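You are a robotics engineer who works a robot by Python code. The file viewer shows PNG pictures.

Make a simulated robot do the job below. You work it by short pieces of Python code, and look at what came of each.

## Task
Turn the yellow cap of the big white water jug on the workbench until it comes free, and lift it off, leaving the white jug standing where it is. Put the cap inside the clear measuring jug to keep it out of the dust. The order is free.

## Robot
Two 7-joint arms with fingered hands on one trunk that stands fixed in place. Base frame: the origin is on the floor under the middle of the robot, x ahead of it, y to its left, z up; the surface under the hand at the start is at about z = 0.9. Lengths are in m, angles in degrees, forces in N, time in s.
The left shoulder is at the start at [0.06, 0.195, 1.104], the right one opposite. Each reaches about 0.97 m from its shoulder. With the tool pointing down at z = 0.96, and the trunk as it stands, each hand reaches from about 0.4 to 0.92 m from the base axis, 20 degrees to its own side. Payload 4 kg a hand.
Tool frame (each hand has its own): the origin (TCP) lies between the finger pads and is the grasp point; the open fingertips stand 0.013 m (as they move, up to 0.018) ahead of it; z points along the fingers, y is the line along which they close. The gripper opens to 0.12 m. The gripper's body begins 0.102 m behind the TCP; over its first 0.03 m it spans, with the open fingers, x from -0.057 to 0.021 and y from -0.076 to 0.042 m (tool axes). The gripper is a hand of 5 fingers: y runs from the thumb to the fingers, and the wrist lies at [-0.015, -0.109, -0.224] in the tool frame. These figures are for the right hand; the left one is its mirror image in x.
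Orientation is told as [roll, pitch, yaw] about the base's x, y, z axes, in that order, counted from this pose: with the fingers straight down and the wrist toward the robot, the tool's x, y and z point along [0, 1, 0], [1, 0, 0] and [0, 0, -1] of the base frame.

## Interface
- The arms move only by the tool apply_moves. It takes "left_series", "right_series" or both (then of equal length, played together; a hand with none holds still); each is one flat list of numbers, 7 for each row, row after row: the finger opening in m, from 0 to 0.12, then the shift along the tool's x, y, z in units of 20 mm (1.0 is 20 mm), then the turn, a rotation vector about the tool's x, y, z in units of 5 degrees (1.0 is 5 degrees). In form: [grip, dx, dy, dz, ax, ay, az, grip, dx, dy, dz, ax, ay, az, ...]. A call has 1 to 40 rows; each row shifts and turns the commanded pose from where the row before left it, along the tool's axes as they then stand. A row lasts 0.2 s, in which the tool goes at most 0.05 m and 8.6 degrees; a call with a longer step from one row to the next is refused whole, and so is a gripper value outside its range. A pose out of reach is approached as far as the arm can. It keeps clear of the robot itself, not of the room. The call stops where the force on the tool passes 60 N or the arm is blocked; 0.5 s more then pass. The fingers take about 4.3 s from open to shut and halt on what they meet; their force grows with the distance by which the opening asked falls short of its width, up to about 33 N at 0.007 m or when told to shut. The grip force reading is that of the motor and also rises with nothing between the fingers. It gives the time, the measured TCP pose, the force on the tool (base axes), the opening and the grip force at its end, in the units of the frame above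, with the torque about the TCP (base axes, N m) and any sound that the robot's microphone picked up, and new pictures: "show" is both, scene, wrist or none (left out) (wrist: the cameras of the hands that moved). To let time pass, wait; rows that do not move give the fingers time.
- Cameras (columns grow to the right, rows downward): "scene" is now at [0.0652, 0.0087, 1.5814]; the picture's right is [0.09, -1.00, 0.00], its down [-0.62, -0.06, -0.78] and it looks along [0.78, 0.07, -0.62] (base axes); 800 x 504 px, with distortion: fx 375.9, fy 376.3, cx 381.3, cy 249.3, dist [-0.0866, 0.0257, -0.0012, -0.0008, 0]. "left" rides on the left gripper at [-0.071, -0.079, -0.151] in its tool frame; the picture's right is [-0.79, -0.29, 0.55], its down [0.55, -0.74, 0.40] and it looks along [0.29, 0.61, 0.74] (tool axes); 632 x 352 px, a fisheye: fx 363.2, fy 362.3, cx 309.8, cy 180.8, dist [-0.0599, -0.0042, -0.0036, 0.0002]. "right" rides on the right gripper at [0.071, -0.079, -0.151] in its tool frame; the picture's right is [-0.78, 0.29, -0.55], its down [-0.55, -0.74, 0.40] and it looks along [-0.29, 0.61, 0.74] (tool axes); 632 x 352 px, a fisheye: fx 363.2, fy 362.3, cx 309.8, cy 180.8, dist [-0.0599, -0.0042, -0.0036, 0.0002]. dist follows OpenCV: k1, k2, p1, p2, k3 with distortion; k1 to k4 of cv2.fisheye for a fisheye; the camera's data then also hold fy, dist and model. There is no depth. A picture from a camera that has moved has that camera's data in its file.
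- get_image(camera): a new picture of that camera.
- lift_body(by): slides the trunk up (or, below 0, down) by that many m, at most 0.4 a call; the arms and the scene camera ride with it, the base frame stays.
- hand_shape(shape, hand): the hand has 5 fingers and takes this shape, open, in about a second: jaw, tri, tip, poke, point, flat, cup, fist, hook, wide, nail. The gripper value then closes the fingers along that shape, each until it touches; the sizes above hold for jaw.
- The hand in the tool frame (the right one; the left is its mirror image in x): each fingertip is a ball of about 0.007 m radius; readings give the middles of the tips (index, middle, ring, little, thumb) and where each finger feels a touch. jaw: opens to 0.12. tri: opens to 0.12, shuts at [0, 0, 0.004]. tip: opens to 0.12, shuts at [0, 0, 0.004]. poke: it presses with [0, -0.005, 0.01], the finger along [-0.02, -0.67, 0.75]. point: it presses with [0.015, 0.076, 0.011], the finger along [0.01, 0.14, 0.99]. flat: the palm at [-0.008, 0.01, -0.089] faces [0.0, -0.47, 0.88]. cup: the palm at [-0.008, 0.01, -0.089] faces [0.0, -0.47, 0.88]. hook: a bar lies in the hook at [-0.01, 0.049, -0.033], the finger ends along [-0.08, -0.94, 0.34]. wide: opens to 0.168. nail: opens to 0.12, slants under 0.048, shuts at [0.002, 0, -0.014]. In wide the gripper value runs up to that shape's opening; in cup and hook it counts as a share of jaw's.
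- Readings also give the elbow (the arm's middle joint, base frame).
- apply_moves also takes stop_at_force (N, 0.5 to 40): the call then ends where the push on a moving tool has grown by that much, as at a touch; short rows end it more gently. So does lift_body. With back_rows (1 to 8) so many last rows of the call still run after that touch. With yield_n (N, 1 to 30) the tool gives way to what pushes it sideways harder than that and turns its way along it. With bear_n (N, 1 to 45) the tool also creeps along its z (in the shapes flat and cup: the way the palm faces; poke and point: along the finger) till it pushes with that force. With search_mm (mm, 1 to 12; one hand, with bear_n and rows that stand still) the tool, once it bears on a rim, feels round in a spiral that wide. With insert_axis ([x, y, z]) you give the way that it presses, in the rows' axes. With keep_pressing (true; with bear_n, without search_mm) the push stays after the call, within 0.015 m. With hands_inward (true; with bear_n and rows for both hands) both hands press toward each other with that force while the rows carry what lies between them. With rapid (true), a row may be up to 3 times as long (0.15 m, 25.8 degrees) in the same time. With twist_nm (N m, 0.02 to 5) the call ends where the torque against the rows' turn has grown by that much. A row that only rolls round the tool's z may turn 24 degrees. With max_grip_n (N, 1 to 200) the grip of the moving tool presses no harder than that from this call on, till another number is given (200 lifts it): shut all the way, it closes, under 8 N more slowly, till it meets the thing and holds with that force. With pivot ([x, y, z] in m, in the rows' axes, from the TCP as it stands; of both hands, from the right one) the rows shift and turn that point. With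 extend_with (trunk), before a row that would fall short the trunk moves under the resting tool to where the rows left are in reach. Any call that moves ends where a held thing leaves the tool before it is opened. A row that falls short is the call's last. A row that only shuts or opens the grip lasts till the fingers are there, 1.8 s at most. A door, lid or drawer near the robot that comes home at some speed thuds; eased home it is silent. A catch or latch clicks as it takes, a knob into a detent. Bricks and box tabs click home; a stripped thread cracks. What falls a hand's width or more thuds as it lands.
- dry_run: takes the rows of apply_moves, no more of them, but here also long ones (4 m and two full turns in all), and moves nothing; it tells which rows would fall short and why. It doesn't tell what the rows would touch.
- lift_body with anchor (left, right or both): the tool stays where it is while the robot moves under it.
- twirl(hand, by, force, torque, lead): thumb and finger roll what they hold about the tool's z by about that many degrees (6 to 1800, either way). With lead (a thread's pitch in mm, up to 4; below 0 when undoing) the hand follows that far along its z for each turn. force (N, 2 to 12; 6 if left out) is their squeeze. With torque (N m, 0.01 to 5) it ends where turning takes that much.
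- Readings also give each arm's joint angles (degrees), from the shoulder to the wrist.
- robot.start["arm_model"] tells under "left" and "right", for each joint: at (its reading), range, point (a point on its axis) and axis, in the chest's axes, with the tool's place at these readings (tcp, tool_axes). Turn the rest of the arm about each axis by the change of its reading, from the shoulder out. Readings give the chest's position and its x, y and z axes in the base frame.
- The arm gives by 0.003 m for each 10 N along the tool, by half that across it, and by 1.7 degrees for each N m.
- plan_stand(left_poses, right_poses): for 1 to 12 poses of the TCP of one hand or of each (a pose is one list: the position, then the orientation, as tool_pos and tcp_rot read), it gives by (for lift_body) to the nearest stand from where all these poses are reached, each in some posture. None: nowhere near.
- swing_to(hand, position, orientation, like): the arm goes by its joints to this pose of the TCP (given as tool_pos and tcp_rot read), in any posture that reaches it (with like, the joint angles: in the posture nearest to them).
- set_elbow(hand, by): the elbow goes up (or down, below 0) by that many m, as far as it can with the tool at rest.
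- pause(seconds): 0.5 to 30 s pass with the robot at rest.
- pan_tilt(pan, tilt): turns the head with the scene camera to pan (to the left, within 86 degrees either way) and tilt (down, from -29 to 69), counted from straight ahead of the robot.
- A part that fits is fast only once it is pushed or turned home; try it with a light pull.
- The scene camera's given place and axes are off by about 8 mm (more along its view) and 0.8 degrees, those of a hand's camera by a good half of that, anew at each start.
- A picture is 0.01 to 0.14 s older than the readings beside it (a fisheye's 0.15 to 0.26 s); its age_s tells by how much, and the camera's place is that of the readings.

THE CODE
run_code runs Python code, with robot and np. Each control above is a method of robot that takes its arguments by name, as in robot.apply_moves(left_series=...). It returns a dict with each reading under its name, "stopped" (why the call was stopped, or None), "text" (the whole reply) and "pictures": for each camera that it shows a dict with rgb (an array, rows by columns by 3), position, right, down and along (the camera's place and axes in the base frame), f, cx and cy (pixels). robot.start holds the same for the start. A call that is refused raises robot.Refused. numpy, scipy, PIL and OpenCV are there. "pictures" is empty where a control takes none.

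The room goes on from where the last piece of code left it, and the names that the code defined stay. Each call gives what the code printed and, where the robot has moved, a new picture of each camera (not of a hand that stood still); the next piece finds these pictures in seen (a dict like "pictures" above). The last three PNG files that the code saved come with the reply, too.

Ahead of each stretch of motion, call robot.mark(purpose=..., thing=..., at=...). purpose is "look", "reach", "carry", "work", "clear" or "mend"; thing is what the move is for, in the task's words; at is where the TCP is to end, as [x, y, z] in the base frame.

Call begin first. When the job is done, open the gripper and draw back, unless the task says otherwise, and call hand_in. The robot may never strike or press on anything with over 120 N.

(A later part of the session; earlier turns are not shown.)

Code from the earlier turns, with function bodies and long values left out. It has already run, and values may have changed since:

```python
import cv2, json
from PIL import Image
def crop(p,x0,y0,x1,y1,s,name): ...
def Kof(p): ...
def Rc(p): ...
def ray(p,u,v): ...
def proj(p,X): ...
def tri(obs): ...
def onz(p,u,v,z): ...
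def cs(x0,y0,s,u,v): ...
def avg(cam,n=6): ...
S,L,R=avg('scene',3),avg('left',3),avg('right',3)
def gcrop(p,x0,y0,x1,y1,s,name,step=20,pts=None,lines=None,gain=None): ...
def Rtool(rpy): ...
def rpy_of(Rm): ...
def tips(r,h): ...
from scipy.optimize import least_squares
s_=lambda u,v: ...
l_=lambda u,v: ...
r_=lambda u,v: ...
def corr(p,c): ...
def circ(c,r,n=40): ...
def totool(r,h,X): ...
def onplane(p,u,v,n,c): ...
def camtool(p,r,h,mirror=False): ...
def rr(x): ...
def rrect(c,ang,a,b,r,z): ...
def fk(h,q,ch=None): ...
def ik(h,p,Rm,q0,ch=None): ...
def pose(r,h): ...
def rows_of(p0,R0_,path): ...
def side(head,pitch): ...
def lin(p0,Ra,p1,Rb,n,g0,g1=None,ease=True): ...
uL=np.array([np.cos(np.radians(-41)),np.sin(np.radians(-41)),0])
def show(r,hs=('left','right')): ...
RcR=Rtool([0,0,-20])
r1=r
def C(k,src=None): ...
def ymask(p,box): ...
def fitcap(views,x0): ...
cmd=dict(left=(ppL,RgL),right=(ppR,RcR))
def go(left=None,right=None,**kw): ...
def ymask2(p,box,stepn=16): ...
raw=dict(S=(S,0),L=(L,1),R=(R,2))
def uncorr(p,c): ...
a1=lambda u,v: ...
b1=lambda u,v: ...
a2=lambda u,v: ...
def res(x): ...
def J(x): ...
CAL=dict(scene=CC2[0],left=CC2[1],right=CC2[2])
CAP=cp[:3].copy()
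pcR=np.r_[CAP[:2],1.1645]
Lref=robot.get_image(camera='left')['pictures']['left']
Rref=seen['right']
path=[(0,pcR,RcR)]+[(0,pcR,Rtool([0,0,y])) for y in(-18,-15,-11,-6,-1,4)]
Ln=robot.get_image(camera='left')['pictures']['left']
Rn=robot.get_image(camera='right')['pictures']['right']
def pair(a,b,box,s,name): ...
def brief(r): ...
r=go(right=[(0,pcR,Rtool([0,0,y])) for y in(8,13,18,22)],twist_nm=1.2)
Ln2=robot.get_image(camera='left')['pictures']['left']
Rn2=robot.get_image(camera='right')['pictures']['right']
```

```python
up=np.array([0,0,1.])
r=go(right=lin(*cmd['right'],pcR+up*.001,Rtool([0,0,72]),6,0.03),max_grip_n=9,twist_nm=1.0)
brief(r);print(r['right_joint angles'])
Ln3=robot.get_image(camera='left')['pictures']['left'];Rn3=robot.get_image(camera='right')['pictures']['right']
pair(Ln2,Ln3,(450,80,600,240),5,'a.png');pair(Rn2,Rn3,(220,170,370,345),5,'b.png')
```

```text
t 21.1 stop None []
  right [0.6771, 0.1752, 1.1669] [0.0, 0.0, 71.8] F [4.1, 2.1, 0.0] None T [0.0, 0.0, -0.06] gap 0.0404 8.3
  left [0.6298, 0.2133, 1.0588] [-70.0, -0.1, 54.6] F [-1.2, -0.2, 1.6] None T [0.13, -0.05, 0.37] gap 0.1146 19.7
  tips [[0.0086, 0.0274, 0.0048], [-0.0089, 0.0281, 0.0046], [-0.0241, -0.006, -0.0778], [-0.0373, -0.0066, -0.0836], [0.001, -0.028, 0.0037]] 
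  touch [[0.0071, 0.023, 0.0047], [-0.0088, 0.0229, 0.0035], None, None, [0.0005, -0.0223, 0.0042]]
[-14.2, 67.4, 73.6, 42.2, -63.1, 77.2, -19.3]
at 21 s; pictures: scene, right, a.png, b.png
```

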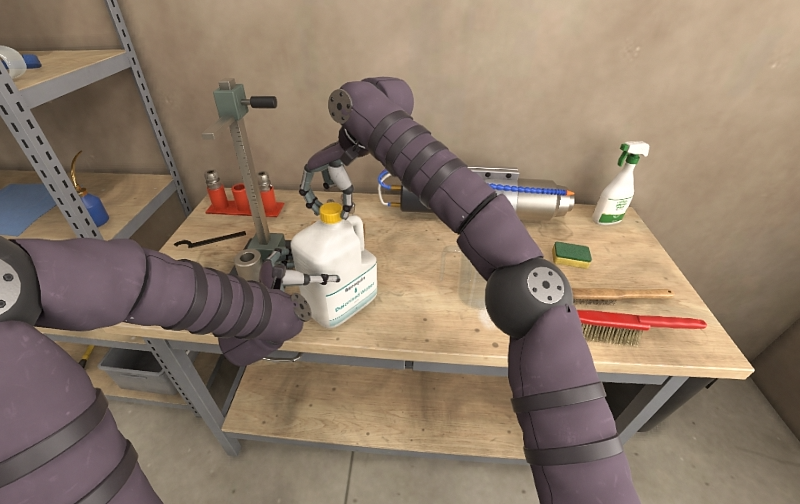

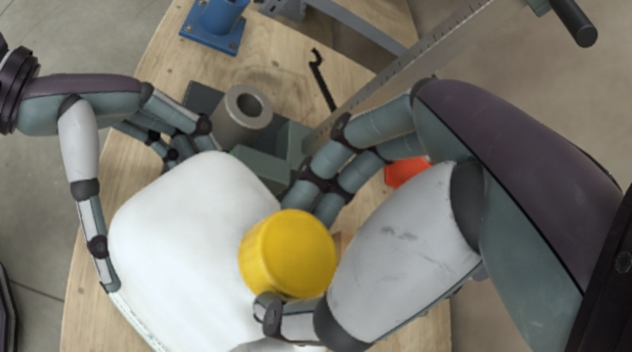

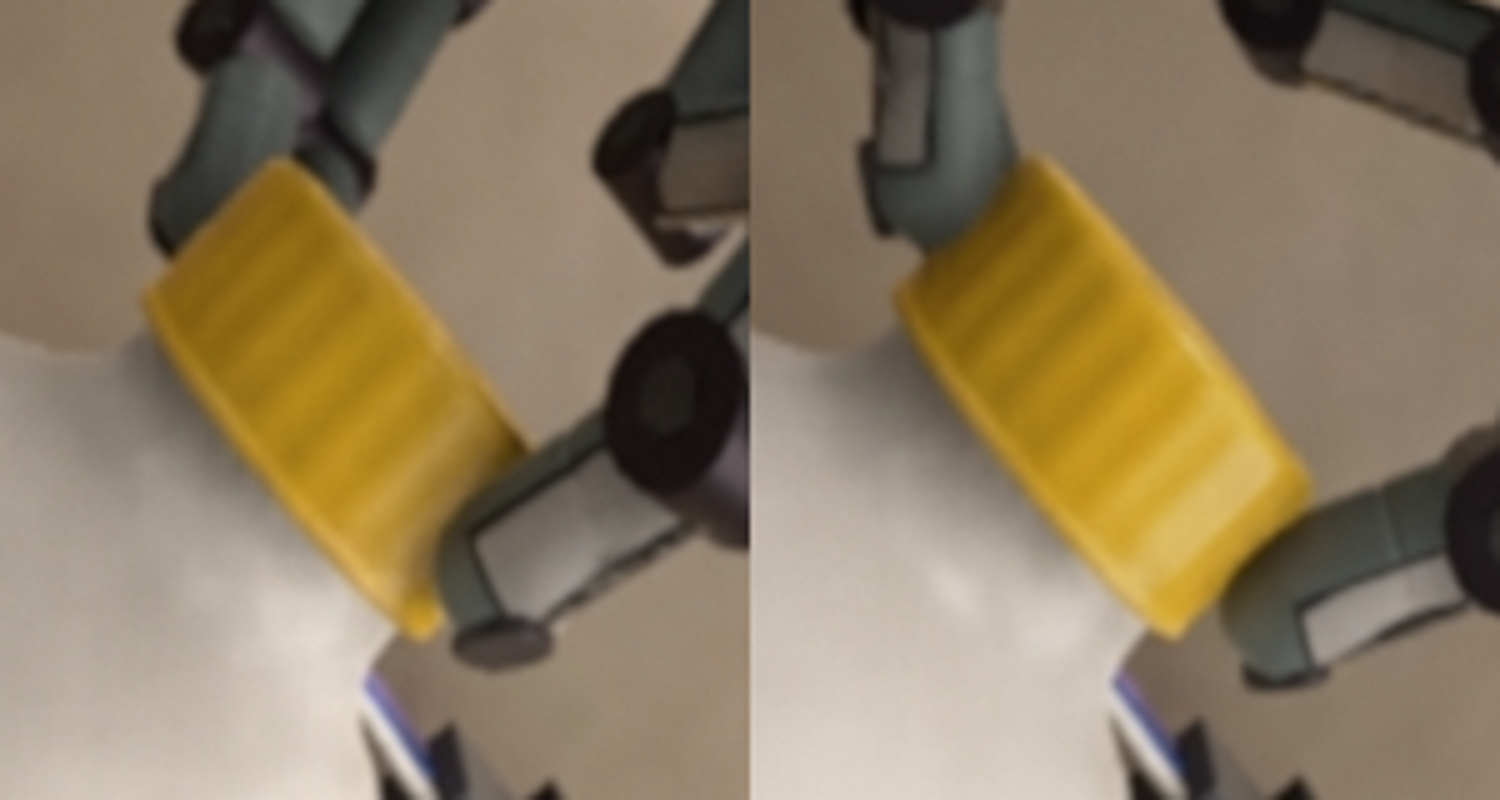

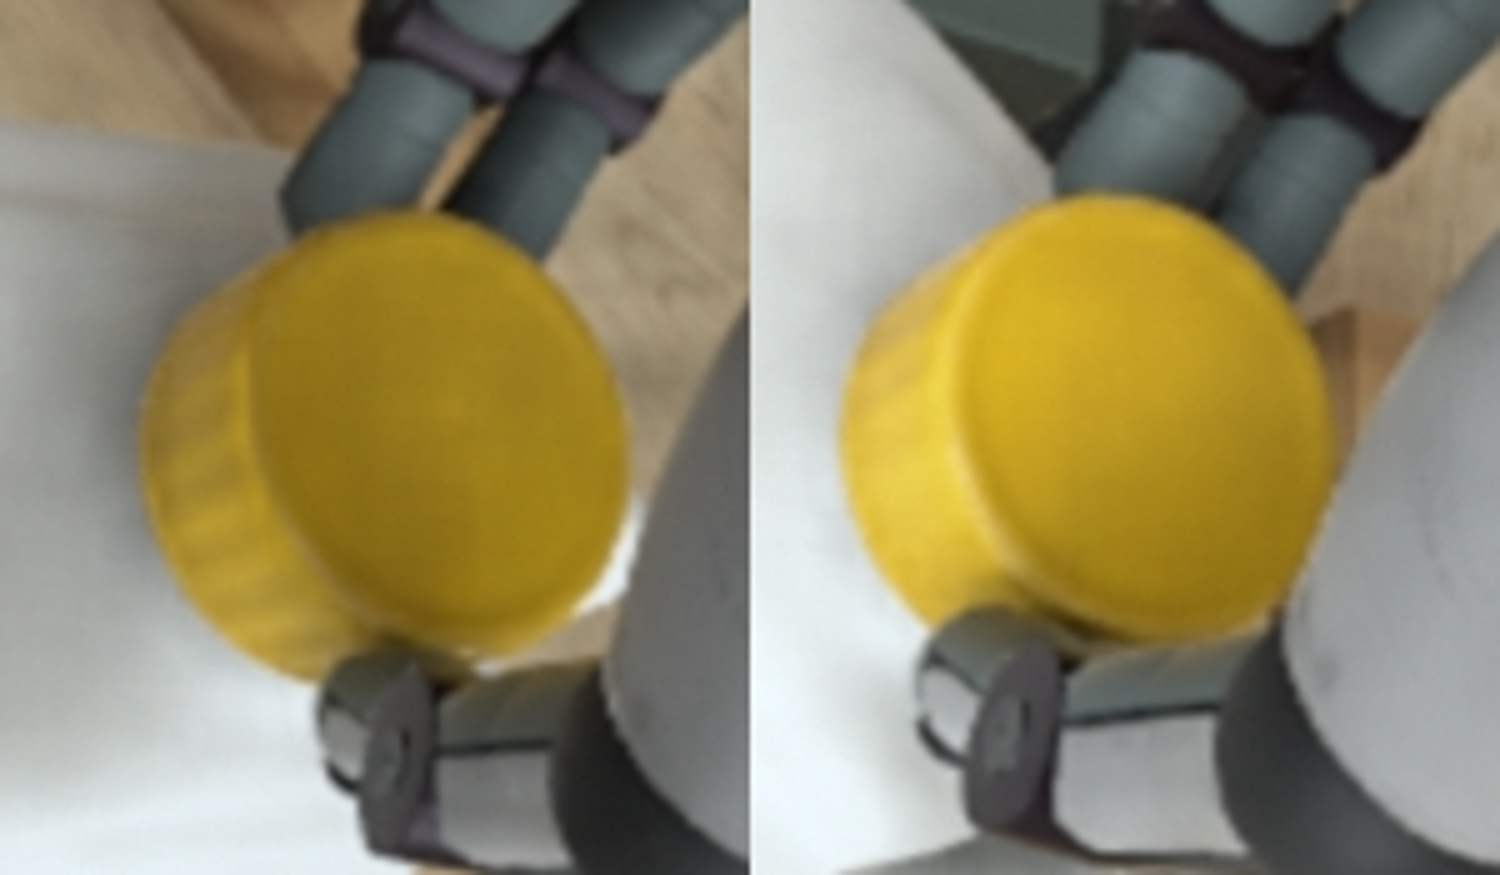

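```python
ax=pcR[:2]+np.array([.0007,.0004])
def caph(p):
    p=corr(p,CAL['left']);zs=np.arange(1.135,1.20,.0001)
    d=p['position'][:2]-CAP[:2];d/=np.linalg.norm(d)
    uv=proj(p,np.c_[np.tile(CAP[:2]+d*.023,(len(zs),1)),zs]).astype(np.float32)
    a=cv2.remap(cv2.GaussianBlur(p['rgb'].astype(np.float32),(0,0),.8),uv[None,:,0],uv[None,:,1],cv2.INTER_LINEAR)[0]
    m=(a[:,0]+a[:,1])/2-a[:,2];i=np.where(m>(m.max()+m.min())/2)[0];return zs[i[0]].round(4),zs[i[-1]].round(4)
print(caph(Ln2),caph(Ln3))
def stroke(z0,rise=.0025):
    p,Rm=cmd['right'];a=np.r_[ax,z0];Ra=Rtool([0,0,-22]);Rb=Rtool([0,0,72])
    path=[(.056,p,Rm)]+lin(p,Rm,a,Ra,7,.056)+[(.03,a,Ra)]*2+lin(a,Ra,a+up*rise,Rb,7,.03)+[(.03,a+up*rise,Rb)]*2
    return go(right=path,max_grip_n=9)
robot.mark(purpose='work',thing='yellow cap',at=[float(ax[0]),float(ax[1]),1.168])
r=stroke(1.1655);brief(r)
Ln4=robot.get_image(camera='left')['pictures']['left'];print(caph(Ln4))
pair(Ln3,Ln4,(450,80,600,240),5,'a.png')
```

```text
(np.float64(1.1505), np.float64(1.1729)) (np.float64(1.1509), np.float64(1.1732))
t 27.5 stop None []
  right [0.6788, 0.1754, 1.1665] [-0.1, 0.1, 71.7] F [4.5, 2.0, -3.7] [3.89, 2.59, -3.46] T [0.07, 0.0, -0.03] gap 0.0385 8.3
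  left [0.6296, 0.2129, 1.0589] [-70.0, -0.1, 54.0] F [-2.1, 0.6, 1.0] [-1.79, -0.19, 0.6] T [0.08, -0.1, 0.01] gap 0.1146 20.0
  tips [[0.0085, 0.0258, 0.0044], [-0.0082, 0.0253, 0.0054], [-0.0241, -0.006, -0.0778], [-0.0373, -0.0066, -0.0836], [-0.0009, -0.0301, 0.0024]] 
  touch [[0.0076, 0.0217, 0.0049], [-0.0071, 0.0198, 0.0054], None, None, [-0.0002, -0.0237, 0.0028]]
(np.float64(1.1517), np.float64(1.1741))
at 28 s; pictures: scene, a.png
```

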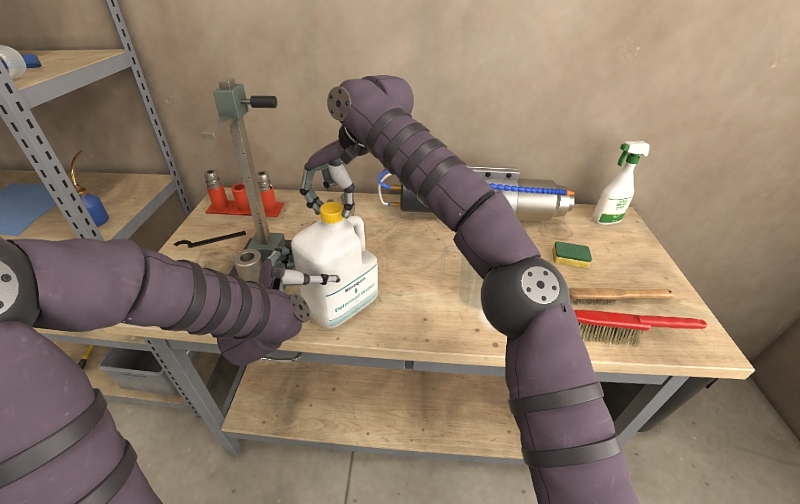

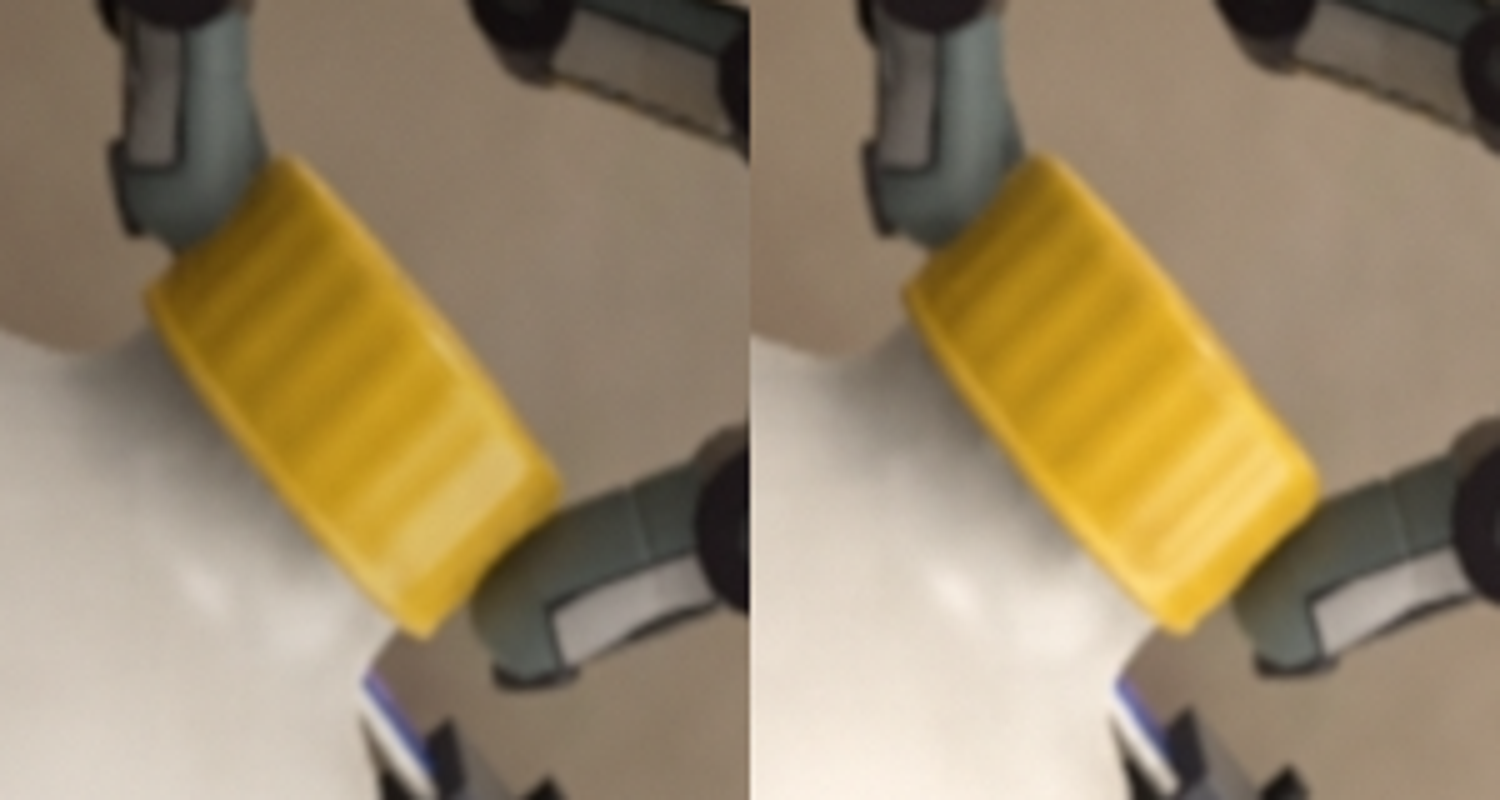

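```python
h_prev=np.mean(caph(Ln4));z0=1.1655;nst=2
def strokes(n):
    global h_prev,z0,nst,r,Ln5
    for i in range(n):
        z0+=.00085;nst+=1
        robot.mark(purpose='work',thing='yellow cap',at=[float(ax[0]),float(ax[1]),z0+.0025])
        r=stroke(z0);print('stroke',nst);brief(r)
        Ln5=robot.get_image(camera='left')['pictures']['left'];h=np.mean(caph(Ln5));dh=h-h_prev;h_prev=h;print('  rise',dh,caph(Ln5))
        F=r.get('right_mean force') or r['right_force']
        if r['stopped'] or F[2]>-1.8 or dh>.0016 or dh<.0003 or np.linalg.norm(F[:2])>10: break
strokes(3)
pair(Ln4,Ln5,(450,80,600,240),5,'a.png')
```

```text
stroke 3
t 34.0 stop None []
  right [0.6777, 0.1763, 1.1706] [0.0, 0.1, 71.8] F [1.5, 1.0, 0.6] [0.6, 0.67, 0.0] T [0.02, 0.02, 0.04] gap 0.0384 9.3
  left [0.6296, 0.2131, 1.0589] [-70.0, -0.1, 54.0] F [0.6, 1.6, 1.1] [-0.15, 0.37, 0.41] T [0.07, -0.08, -0.13] gap 0.1078 20.1
  tips [[0.009, 0.0258, 0.0051], [-0.0082, 0.0253, 0.0054], [-0.0244, -0.0051, -0.0788], [-0.0373, -0.0066, -0.0836], [-0.0003, -0.0304, 0.0045]] 
  touch [[0.0075, 0.0201, 0.0049], [-0.0071, 0.0209, 0.0055], None, None, [0.0002, -0.0244, 0.0048]]
  rise 0.003349999999999964 (np.float64(1.1553), np.float64(1.1772))
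at 34 s; pictures: scene, left, a.png
```

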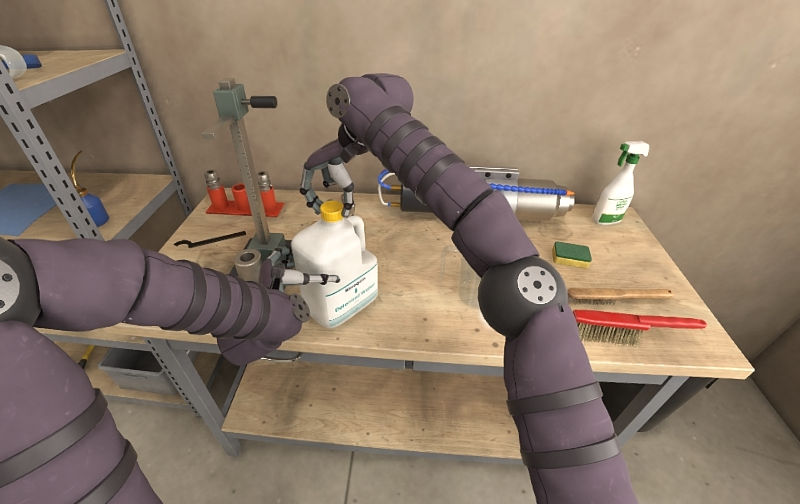

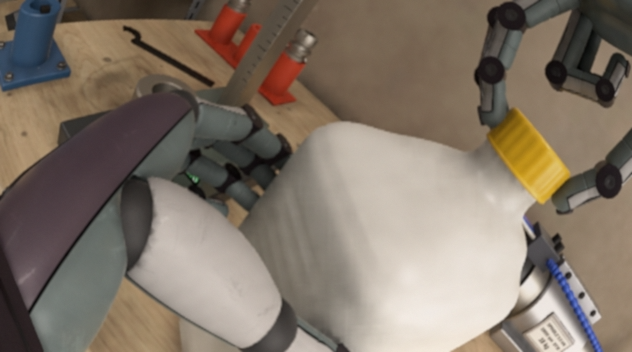

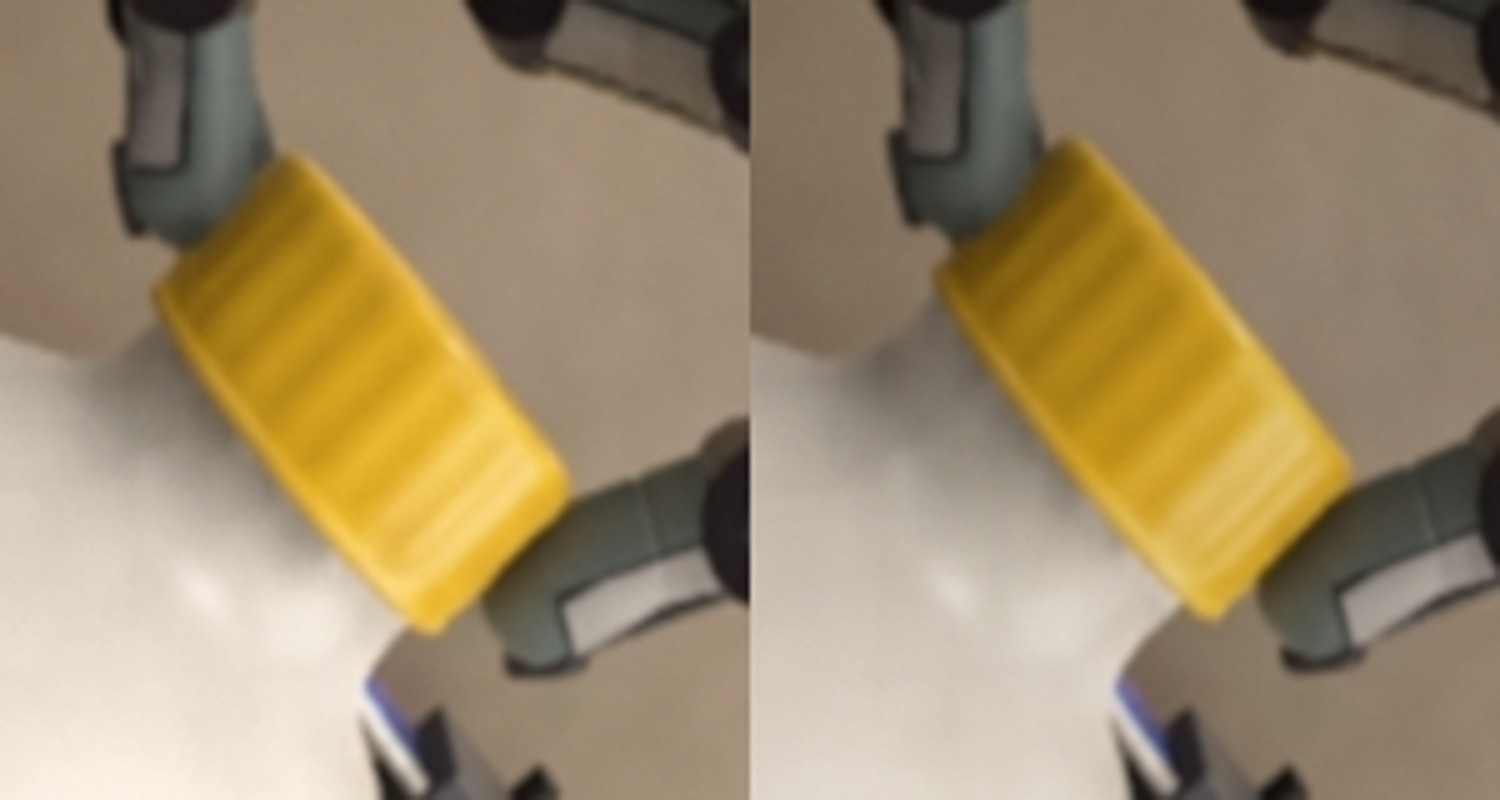

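```python
views=[(r,C('scene')),(r,C('left'))]
p,Rm=cmd['right']
path=[(.03,p+up*dz,Rtool([0,0,y])) for dz,y in[(.003,72),(.009,72),(.017,71),(.026,68),(.034,63),(.040,58)]]
d=robot.dry_run(right_series=rows_of(p,Rm,path))['text'];print(d)
assert 'fall short' not in d
robot.mark(purpose='carry',thing='yellow cap',at=[float(x) for x in path[-1][1]])
r=go(right=path,stop_at_force=7);brief(r);r5=r
S5=corr(avg('scene',3),CAL['scene']);views.append((r,S5))
gcrop(S5,270,90,400,240,7,'a.png',pts=tips(r,'right'));gcrop(views[0][1],270,100,400,250,7,'b.png',pts=tips(views[0][0],'right'));gcrop(views[1][1],450,0,632,240,4,'c.png',pts=tips(views[0][0],'right'))
```

```text
every row is in reach
right fingertips at the last pose, as now bent (base frame): [[0.682, 0.201, 1.205], [0.698, 0.191, 1.205], [0.694, 0.157, 1.289], [0.705, 0.149, 1.294], [0.66, 0.148, 1.206]]
t 36.3 stop None []
  right [0.6766, 0.1747, 1.2096] [-0.1, 0.5, 58.1] F [-0.7, 0.3, -0.2] None T [-0.01, 0.01, -0.01] gap 0.0383 8.4
  left [0.6295, 0.2131, 1.059] [-70.0, -0.1, 54.0] F [-1.1, 1.1, 0.1] None T [0.12, -0.09, -0.08] gap 0.1078 19.5
  tips [[0.0088, 0.0241, 0.0051], [-0.0088, 0.0243, 0.005], [-0.0244, -0.0051, -0.0788], [-0.0373, -0.0066, -0.0836], [0.0016, -0.0314, 0.0043]] 
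  touch [[0.0077, 0.0205, 0.0042], [-0.0069, 0.0196, 0.0043], None, None, [0.0016, -0.0264, 0.0028]]
at 36 s; pictures: scene, right, a.png, b.png, c.png
```

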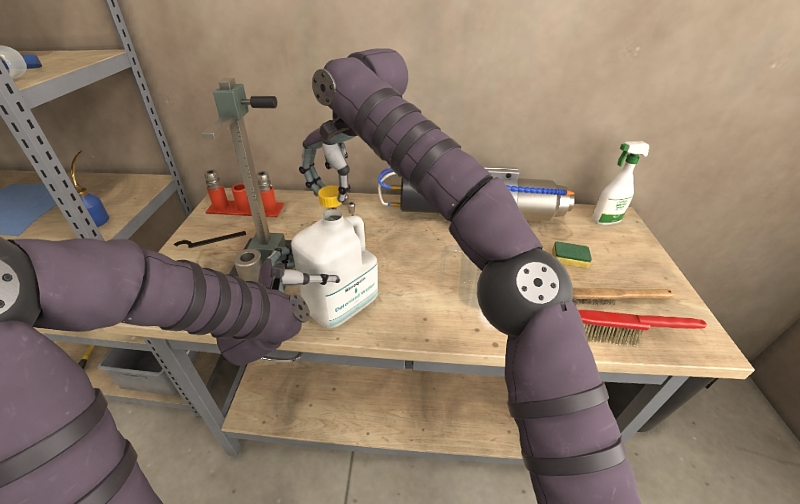

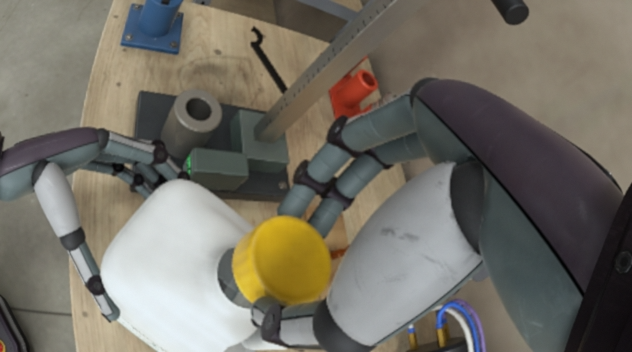

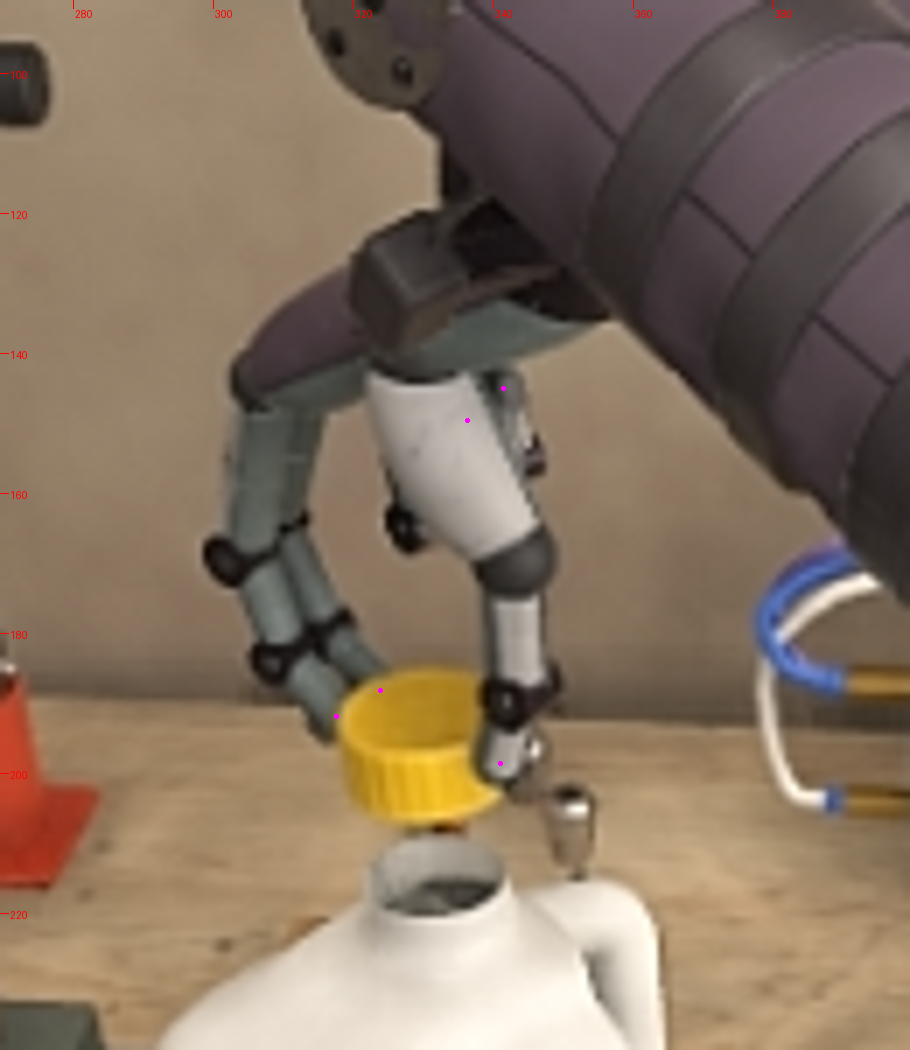

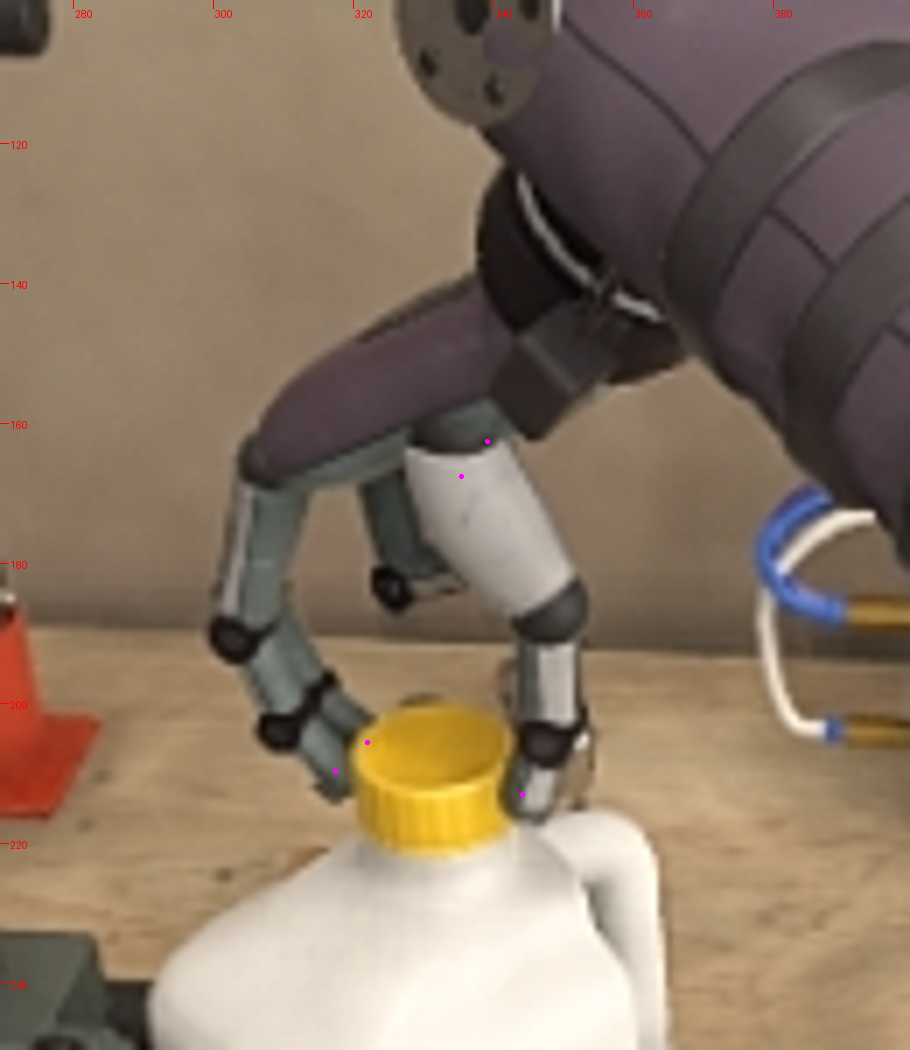

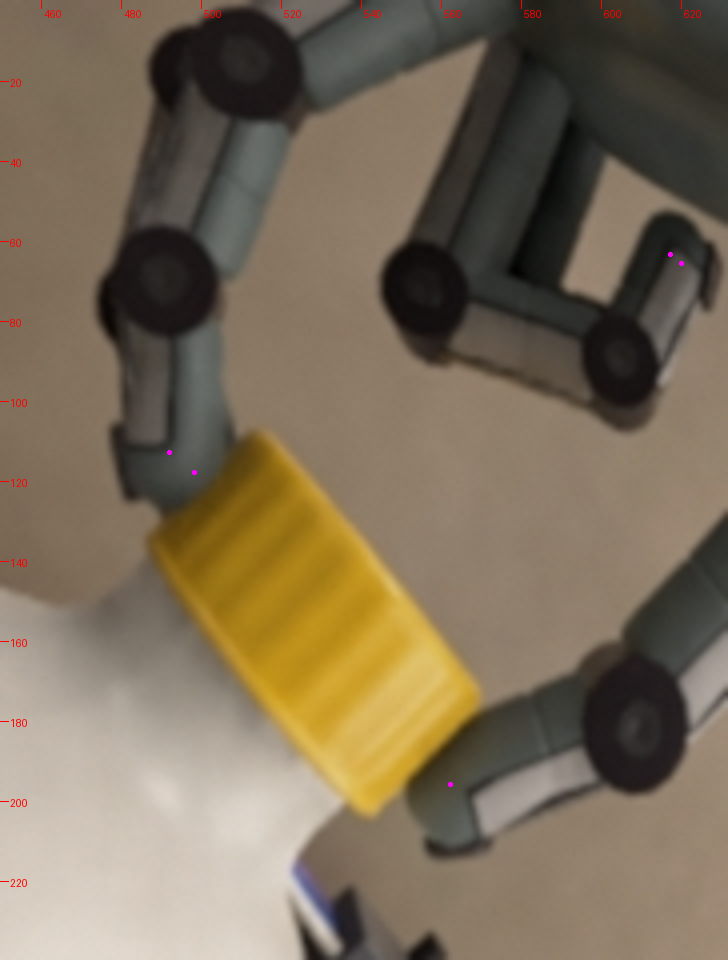

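```python
ra=views[0][0]
cS=camtool(views[0][1],ra,'right');cL=camtool(views[1][1],ra,'right');cS5=camtool(S5,r5,'right');cR=camtool(C('right'),r5,'right')
A=lambda u,v:(cS5,*cs(270,90,7,u+4,v-3));B=lambda u,v:(cS,*cs(270,100,7,u+2,v-3));Cc=lambda u,v:(cL,*cs(450,0,4,u,v))
J={}
for nm,o in dict(iDIP=[A(285,658),B(290,725),Cc(170,283)],iPIP=[A(245,555),B(246,632),Cc(248,66)],thIP=[A(520,693),B(552,735),Cc(630,718)],rPIP=[B(397,583),Cc(428,292)],thMCP=[A(516,562),B(549,608)],iMCP=[A(265,375),B(272,458)]).items():
    J[nm]=tri(o);print(nm,J[nm])
px=lambda o,x:onplane(*o,[1,0,0],[x,0,0])
for nm,o,x in[('thMCP',B(549,608),0),('thMCP',A(516,562),0),('thbase',B(455,425),0),('iMCP',B(268,460),.013),('iMCPback',B(240,460),.013),('mPIP',Cc(195,70),-.008),('mDIP',Cc(143,300),-.006),('rPIP',Cc(424,290),-.022),('rDIP',Cc(620,358),-.02),('lPIP',Cc(440,325),-.043),('lDIP',Cc(625,395),-.037)]: print(nm,px(o,x))
L5=corr(avg('left',2),CAL['left'])
gcrop(L5,400,0,632,240,4,'c.png',pts=tips(r5,'right'))
gcrop(corr(raw['S1'][0],CAL['scene']),290,100,390,200,9,'a.png',pts=tips(r1,'right'))
```

```text
iDIP (array([ 0.0107,  0.0388, -0.0104]), [0.0003, 0.0016, 0.0016])
iPIP (array([ 0.0129,  0.0479, -0.0404]), [0.001, 0.002, 0.0027])
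thIP (array([ 0.0011, -0.0421, -0.0212]), [0.0006, 0.0012, 0.0006])
rPIP (array([-0.025 ,  0.0199, -0.0413]), [0.0007, 0.0007])
thMCP (array([ 0.0018, -0.0452, -0.0612]), [0.0001, 0.0001])
iMCP (array([ 0.0108,  0.0306, -0.0955]), [0.0007, 0.0007])
thMCP [ 0.     -0.0441 -0.0599]
thMCP [ 0.     -0.0434 -0.06  ]
thbase [ 0.     -0.0201 -0.1086]
iMCP [ 0.013   0.0306 -0.0952]
iMCPback [ 0.013   0.0396 -0.0935]
mPIP [-0.008   0.0642 -0.0397]
mDIP [-0.006   0.0469 -0.0069]
rPIP [-0.022   0.0207 -0.0409]
rDIP [-0.02   -0.0084 -0.0578]
lPIP [-0.043   0.0186 -0.0419]
lDIP [-0.037  -0.0121 -0.0581]
at 36 s; pictures: c.png, a.png
```

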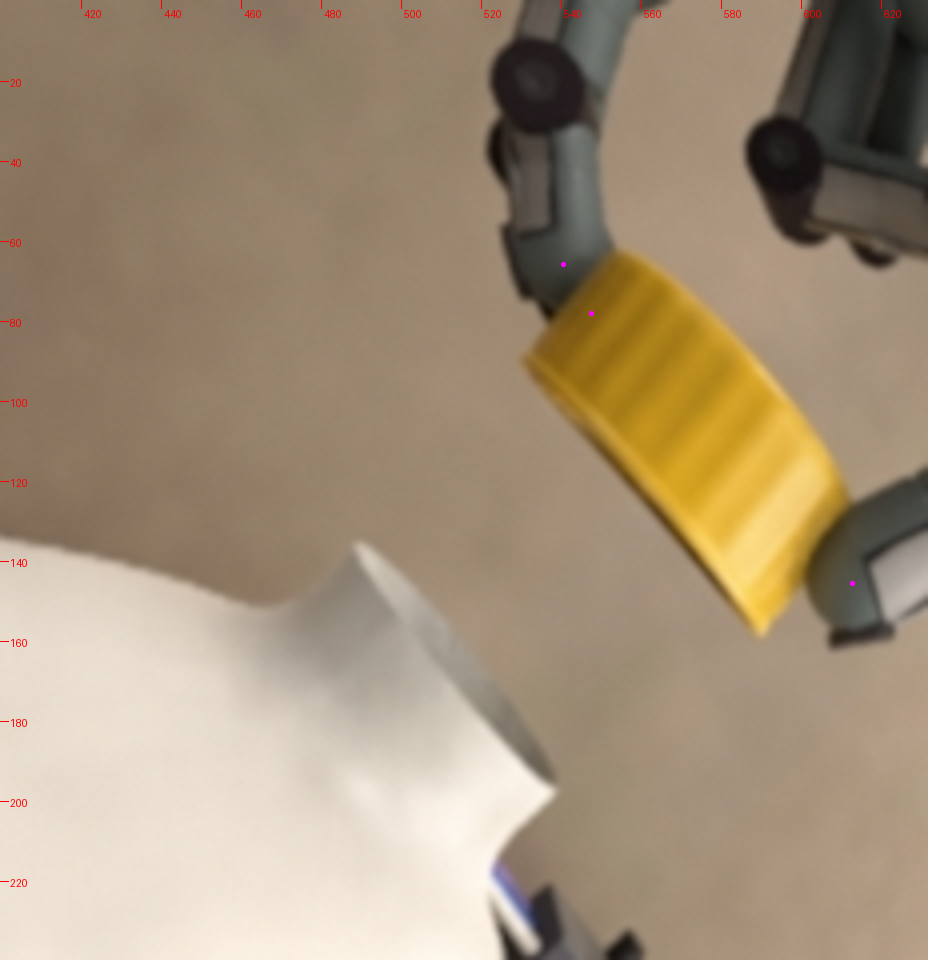

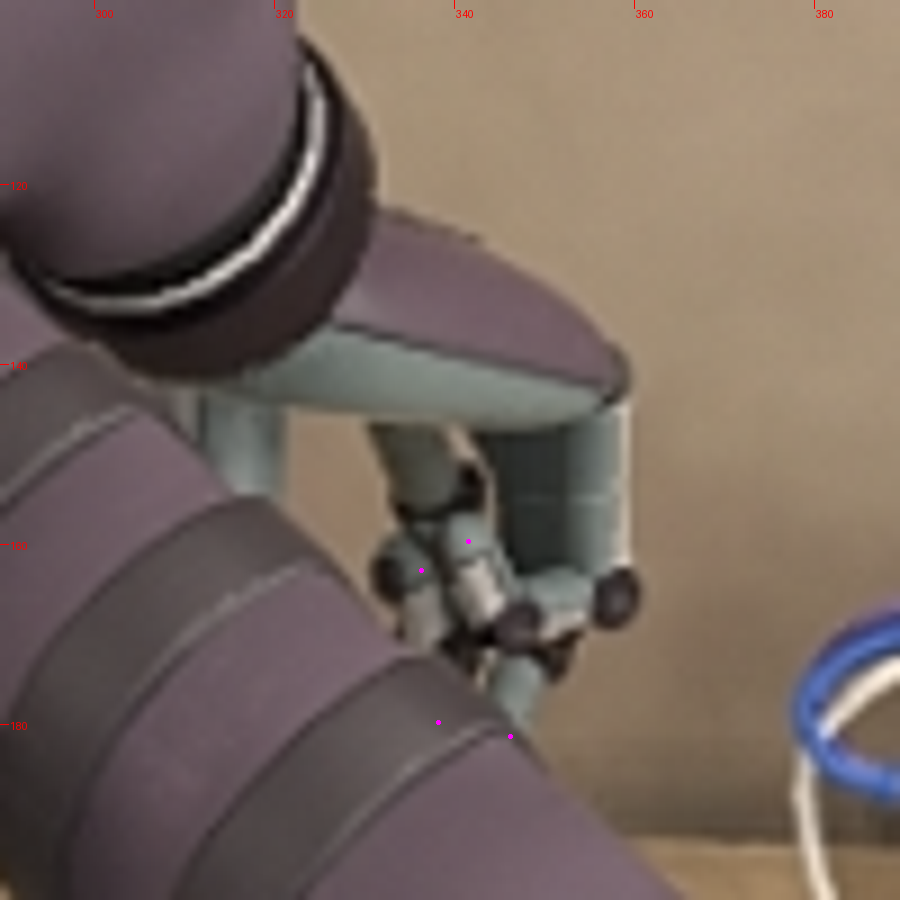

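```python
Sc,Lc,Rr=corr(S,CAL['scene']),corr(L,CAL['left']),corr(R,CAL['right'])
s=least_squares(rr,[.728,-.163,1.05,.06]);RIM=s.x;print('rim',RIM)
sp=[onz(Rr,*cs(120,120,5,*q),RIM[2])[:2]-RIM[:2] for q in [(455,540),(540,540),(590,535),(635,528),(668,515),(682,470),(680,400),(660,330),(625,260)]]
print([(round(np.degrees(np.arctan2(v[1],v[0]))),round(np.linalg.norm(v),4)) for v in sp])
v=tri([(Sc,*cs(420,220,7,165,215)),(Rr,*cs(120,120,5,205,140))])[0]-RIM[:3];print('handle',v,np.degrees(np.arctan2(v[1],v[0])))
def seg(a,b,ra,rb,n=8): return [(*(np.array(a)+(np.array(b)-a)*t),ra+(rb-ra)*t) for t in np.linspace(0,1,n)]
def handmodel(o):  # o=0 holding, 1 opened to let go
    H=[]
    H+=seg((.009,.024+.008*o,.005),(.008,.039+.006*o,-.011),.007,.0075)+seg((.008,.039+.006*o,-.011),(.008,.049+.003*o,-.041),.0075,.008)+seg((.008,.049+.003*o,-.041),(.008,.031,-.095),.008,.009)
    H+=seg((-.009,.024+.008*o,.005),(-.010,.044+.006*o,-.008),.007,.0075)+seg((-.010,.044+.006*o,-.008),(-.012,.060+.003*o,-.039),.0075,.008)+seg((-.012,.060+.003*o,-.039),(-.014,.035,-.09),.008,.009)
    H+=seg((0,-.031-.001*o,.004),(0,-.042,-.021),.007,.008)+seg((-.005,-.042,-.021),(.005,-.042,-.021),.008,.008)+seg((0,-.042,-.021),(0,-.045,-.06),.007,.008)+seg((0,-.045,-.06),(0,-.02,-.108),.011,.015)
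    H+=seg((-.027,.02,-.041),(-.025,-.008,-.055),.008,.008)+seg((-.047,.02,-.046),(-.042,-.008,-.06),.008,.008)+seg((-.047,.02,-.046),(-.047,.02,-.095),.008,.009)
    return np.array(H)
def clear(H,Rm,p,spout):
    X=H[:,:3]@Rm.T+p;rad=np.hypot(X[:,0],X[:,1]);ang=np.degrees(np.abs(np.arctan2(X[:,1],-X[:,0])))
    zz=np.minimum(X[:,2],0);w=.0565+zz*.06+spout*np.clip(1-ang/28,0,1)*np.clip(1+zz/.03,0,1)
    return np.where(X[:,2]<0,w-rad,np.hypot(np.maximum(w-rad,0),X[:,2]))-H[:,3]
from scipy.optimize import minimize
for spout in(0,.011):
  for tilt in(-30,-20,-10,0,10,20,30):
    H=handmodel(1);Rm=Rtool([0,tilt,0])
    s=minimize(lambda x:x[2]*100,[0,0,.02],constraints=dict(type='ineq',fun=lambda x:(clear(H,Rm,x,spout)-.001)*100),method='SLSQP')
    print(spout,tilt,s.x,(s.x+Rm@[0,-.003,.005])[2].round(4))
gcrop(Rr,150,130,280,260,7,'a.png',gain=3,lines=[circ(RIM[:3],RIM[3])]);gcrop(Sc,430,220,540,320,8,'b.png',gain=2.5,lines=[circ(RIM[:3],RIM[3])])
```

```text
rim [ 0.7249 -0.1601  1.048   0.0574]
[(-158, np.float64(0.0574)), (-134, np.float64(0.0576)), (-120, np.float64(0.0612)), (-109, np.float64(0.0668)), (-100, np.float64(0.0711)), (-89, np.float64(0.0681)), (-71, np.float64(0.0623)), (-51, np.float64(0.0574)), (-28, np.float64(0.0557))]
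handle [ 0.0168  0.0946 -0.0227] 79.91375673504992
0 -30 [ 0.0273 -0.     -0.0037] -0.0095
0 -20 [ 0.0056  0.0049 -0.019 ] -0.0247
0 -10 [-0.0015  0.0026 -0.0198] -0.0253
0 0 [-0.0065  0.0029 -0.0158] -0.0208
0 10 [-0.0132  0.0056 -0.0126] -0.017
0 20 [-0.0175  0.0057 -0.0037] -0.0073
0 30 [-0.0677  0.011  -0.0045] -0.0074
0.011 -30 [ 0.0113  0.     -0.0225] -0.0284
0.011 -20 [ 0.0022 -0.     -0.0312] -0.0369
0.011 -10 [-0.0047 -0.     -0.0313] -0.0367
0.011 0 [-0.0122  0.     -0.0265] -0.0315
0.011 10 [-0.0435 -0.0225  0.0064] 0.002
0.011 20 [-0.0462 -0.0351  0.0008] -0.0029
0.011 30 [-0.0695  0.008  -0.0045] -0.0074
at 36 s; pictures: a.png, b.png
```

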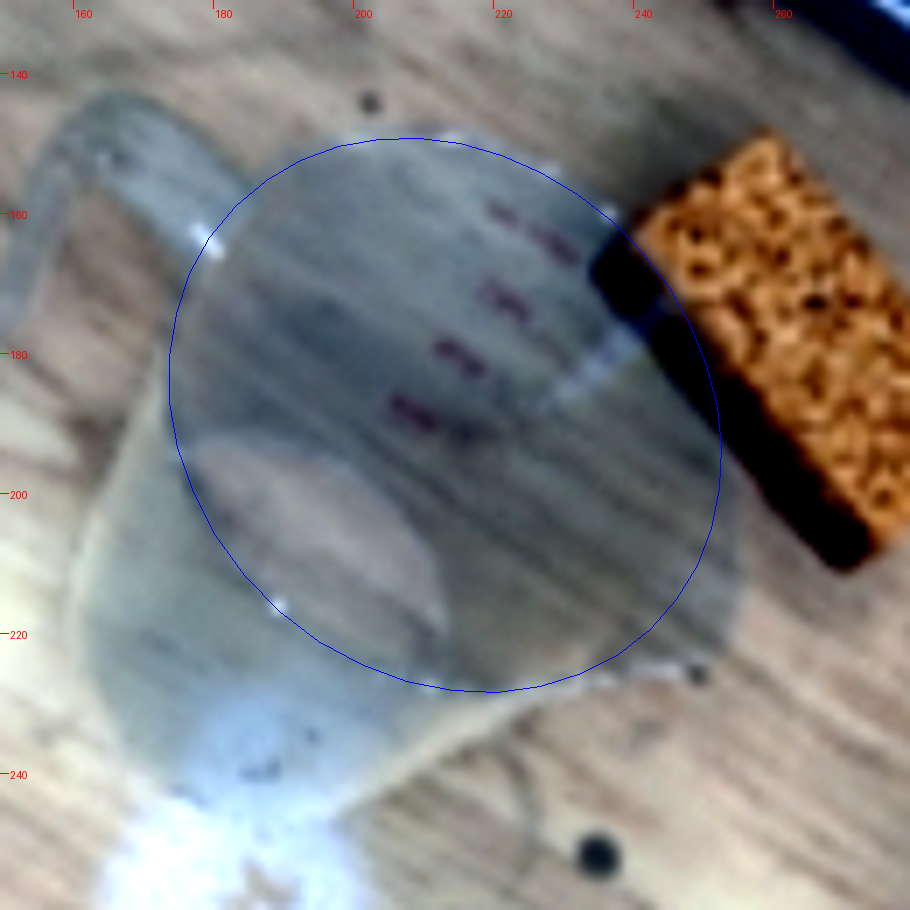

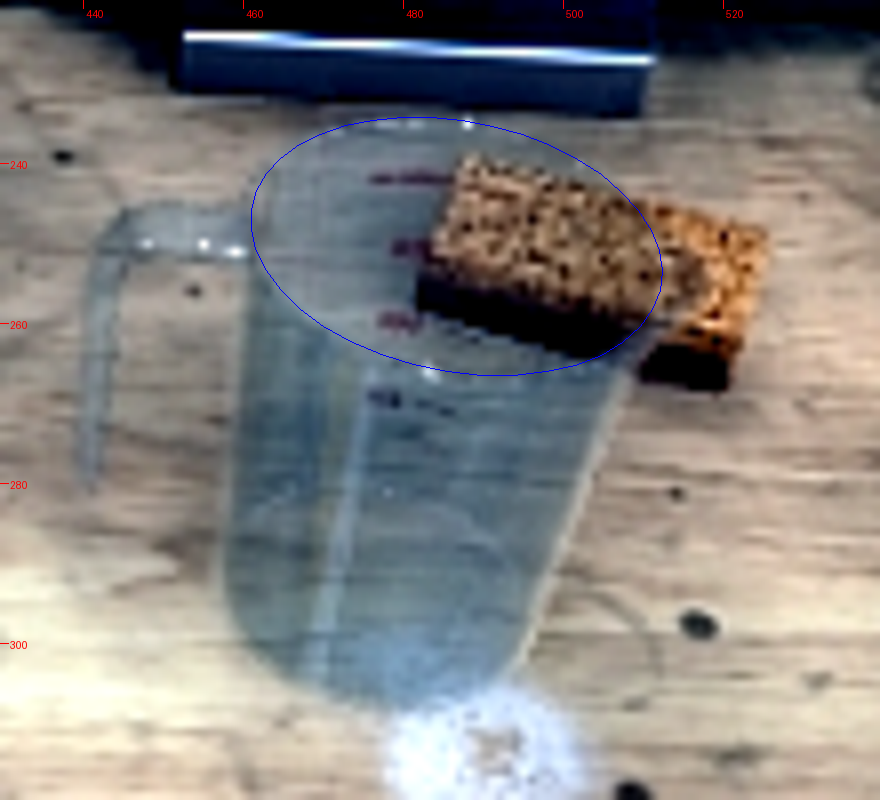

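```python
cmd['right']=pose(r5,'right')
Rd=Rtool([0,-15,80]);pA=RIM[:3]+np.array([0,0,.035])
p,Rm=cmd['right'];N=16
pathR=lin(p,Rm,pA,Rd,N,.03)
pathR=[(g,np.r_[q[:2],p[2]+(pA[2]-p[2])*((q[1]-p[1])/(pA[1]-p[1]))**2.2],M) for g,q,M in pathR]
pl,Rl=cmd['left'];pB=pl-uL*.075+up*.04
pathL=[(.15,pl,Rl)]*5+lin(pl,Rl,pB,Rl,N-5,.15)
d=robot.dry_run(left_series=rows_of(pl,Rl,pathL),right_series=rows_of(p,Rm,pathR))['text'];print(d)
assert 'fall short' not in d
robot.mark(purpose='carry',thing='yellow cap',at=[float(x) for x in pA])
r=go(left=pathL,right=pathR);brief(r);r6=r;print(pA,r['right_joint angles'])
S6=corr(avg('scene',3),CAL['scene']);R6=corr(avg('right',3),CAL['right'])
gcrop(S6,430,180,560,320,7,'a.png',pts=tips(r,'right'),lines=[circ(RIM[:3],RIM[3])]);gcrop(R6,100,130,400,352,4,'b.png',gain=1.8,pts=tips(r,'right'),lines=[circ(RIM[:3],RIM[3])])
```

```text
every row is in reach
left fingertips at the last pose, as now bent (base frame): [[0.614, 0.308, 1.102], [0.61, 0.311, 1.087], [0.6, 0.316, 1.073], [0.582, 0.324, 1.063], [0.537, 0.209, 1.098]]
right fingertips at the last pose, as now bent (base frame): [[0.719, -0.134, 1.083], [0.737, -0.137, 1.083], [0.742, -0.19, 1.156], [0.756, -0.195, 1.161], [0.718, -0.188, 1.069]]
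t 40.8 stop None []
  right [0.7236, -0.1595, 1.0827] [0.1, -15.4, 79.7] F [0.1, 0.6, -0.4] None T [0.03, 0.01, -0.02] gap 0.0383 9.2
  left [0.5735, 0.2617, 1.0985] [-69.9, 0.1, 54.0] F [0.0, 1.1, 1.0] None T [0.01, 0.02, -0.03] gap 0.1497 0.1
  tips [[0.0088, 0.0241, 0.0051], [-0.0088, 0.0243, 0.005], [-0.0244, -0.0051, -0.0788], [-0.0373, -0.0066, -0.0836], [0.0, -0.0308, 0.004]] 
  touch [[0.007, 0.0198, 0.0049], [-0.0068, 0.0198, 0.0048], None, None, [-0.0002, -0.0267, 0.0032]]
[ 0.7249 -0.1601  1.083 ] [31.8, 64.3, 85.4, 56.8, -41.2, 78.2, -55.6]
at 41 s; pictures: scene, right, left, a.png, b.png
```

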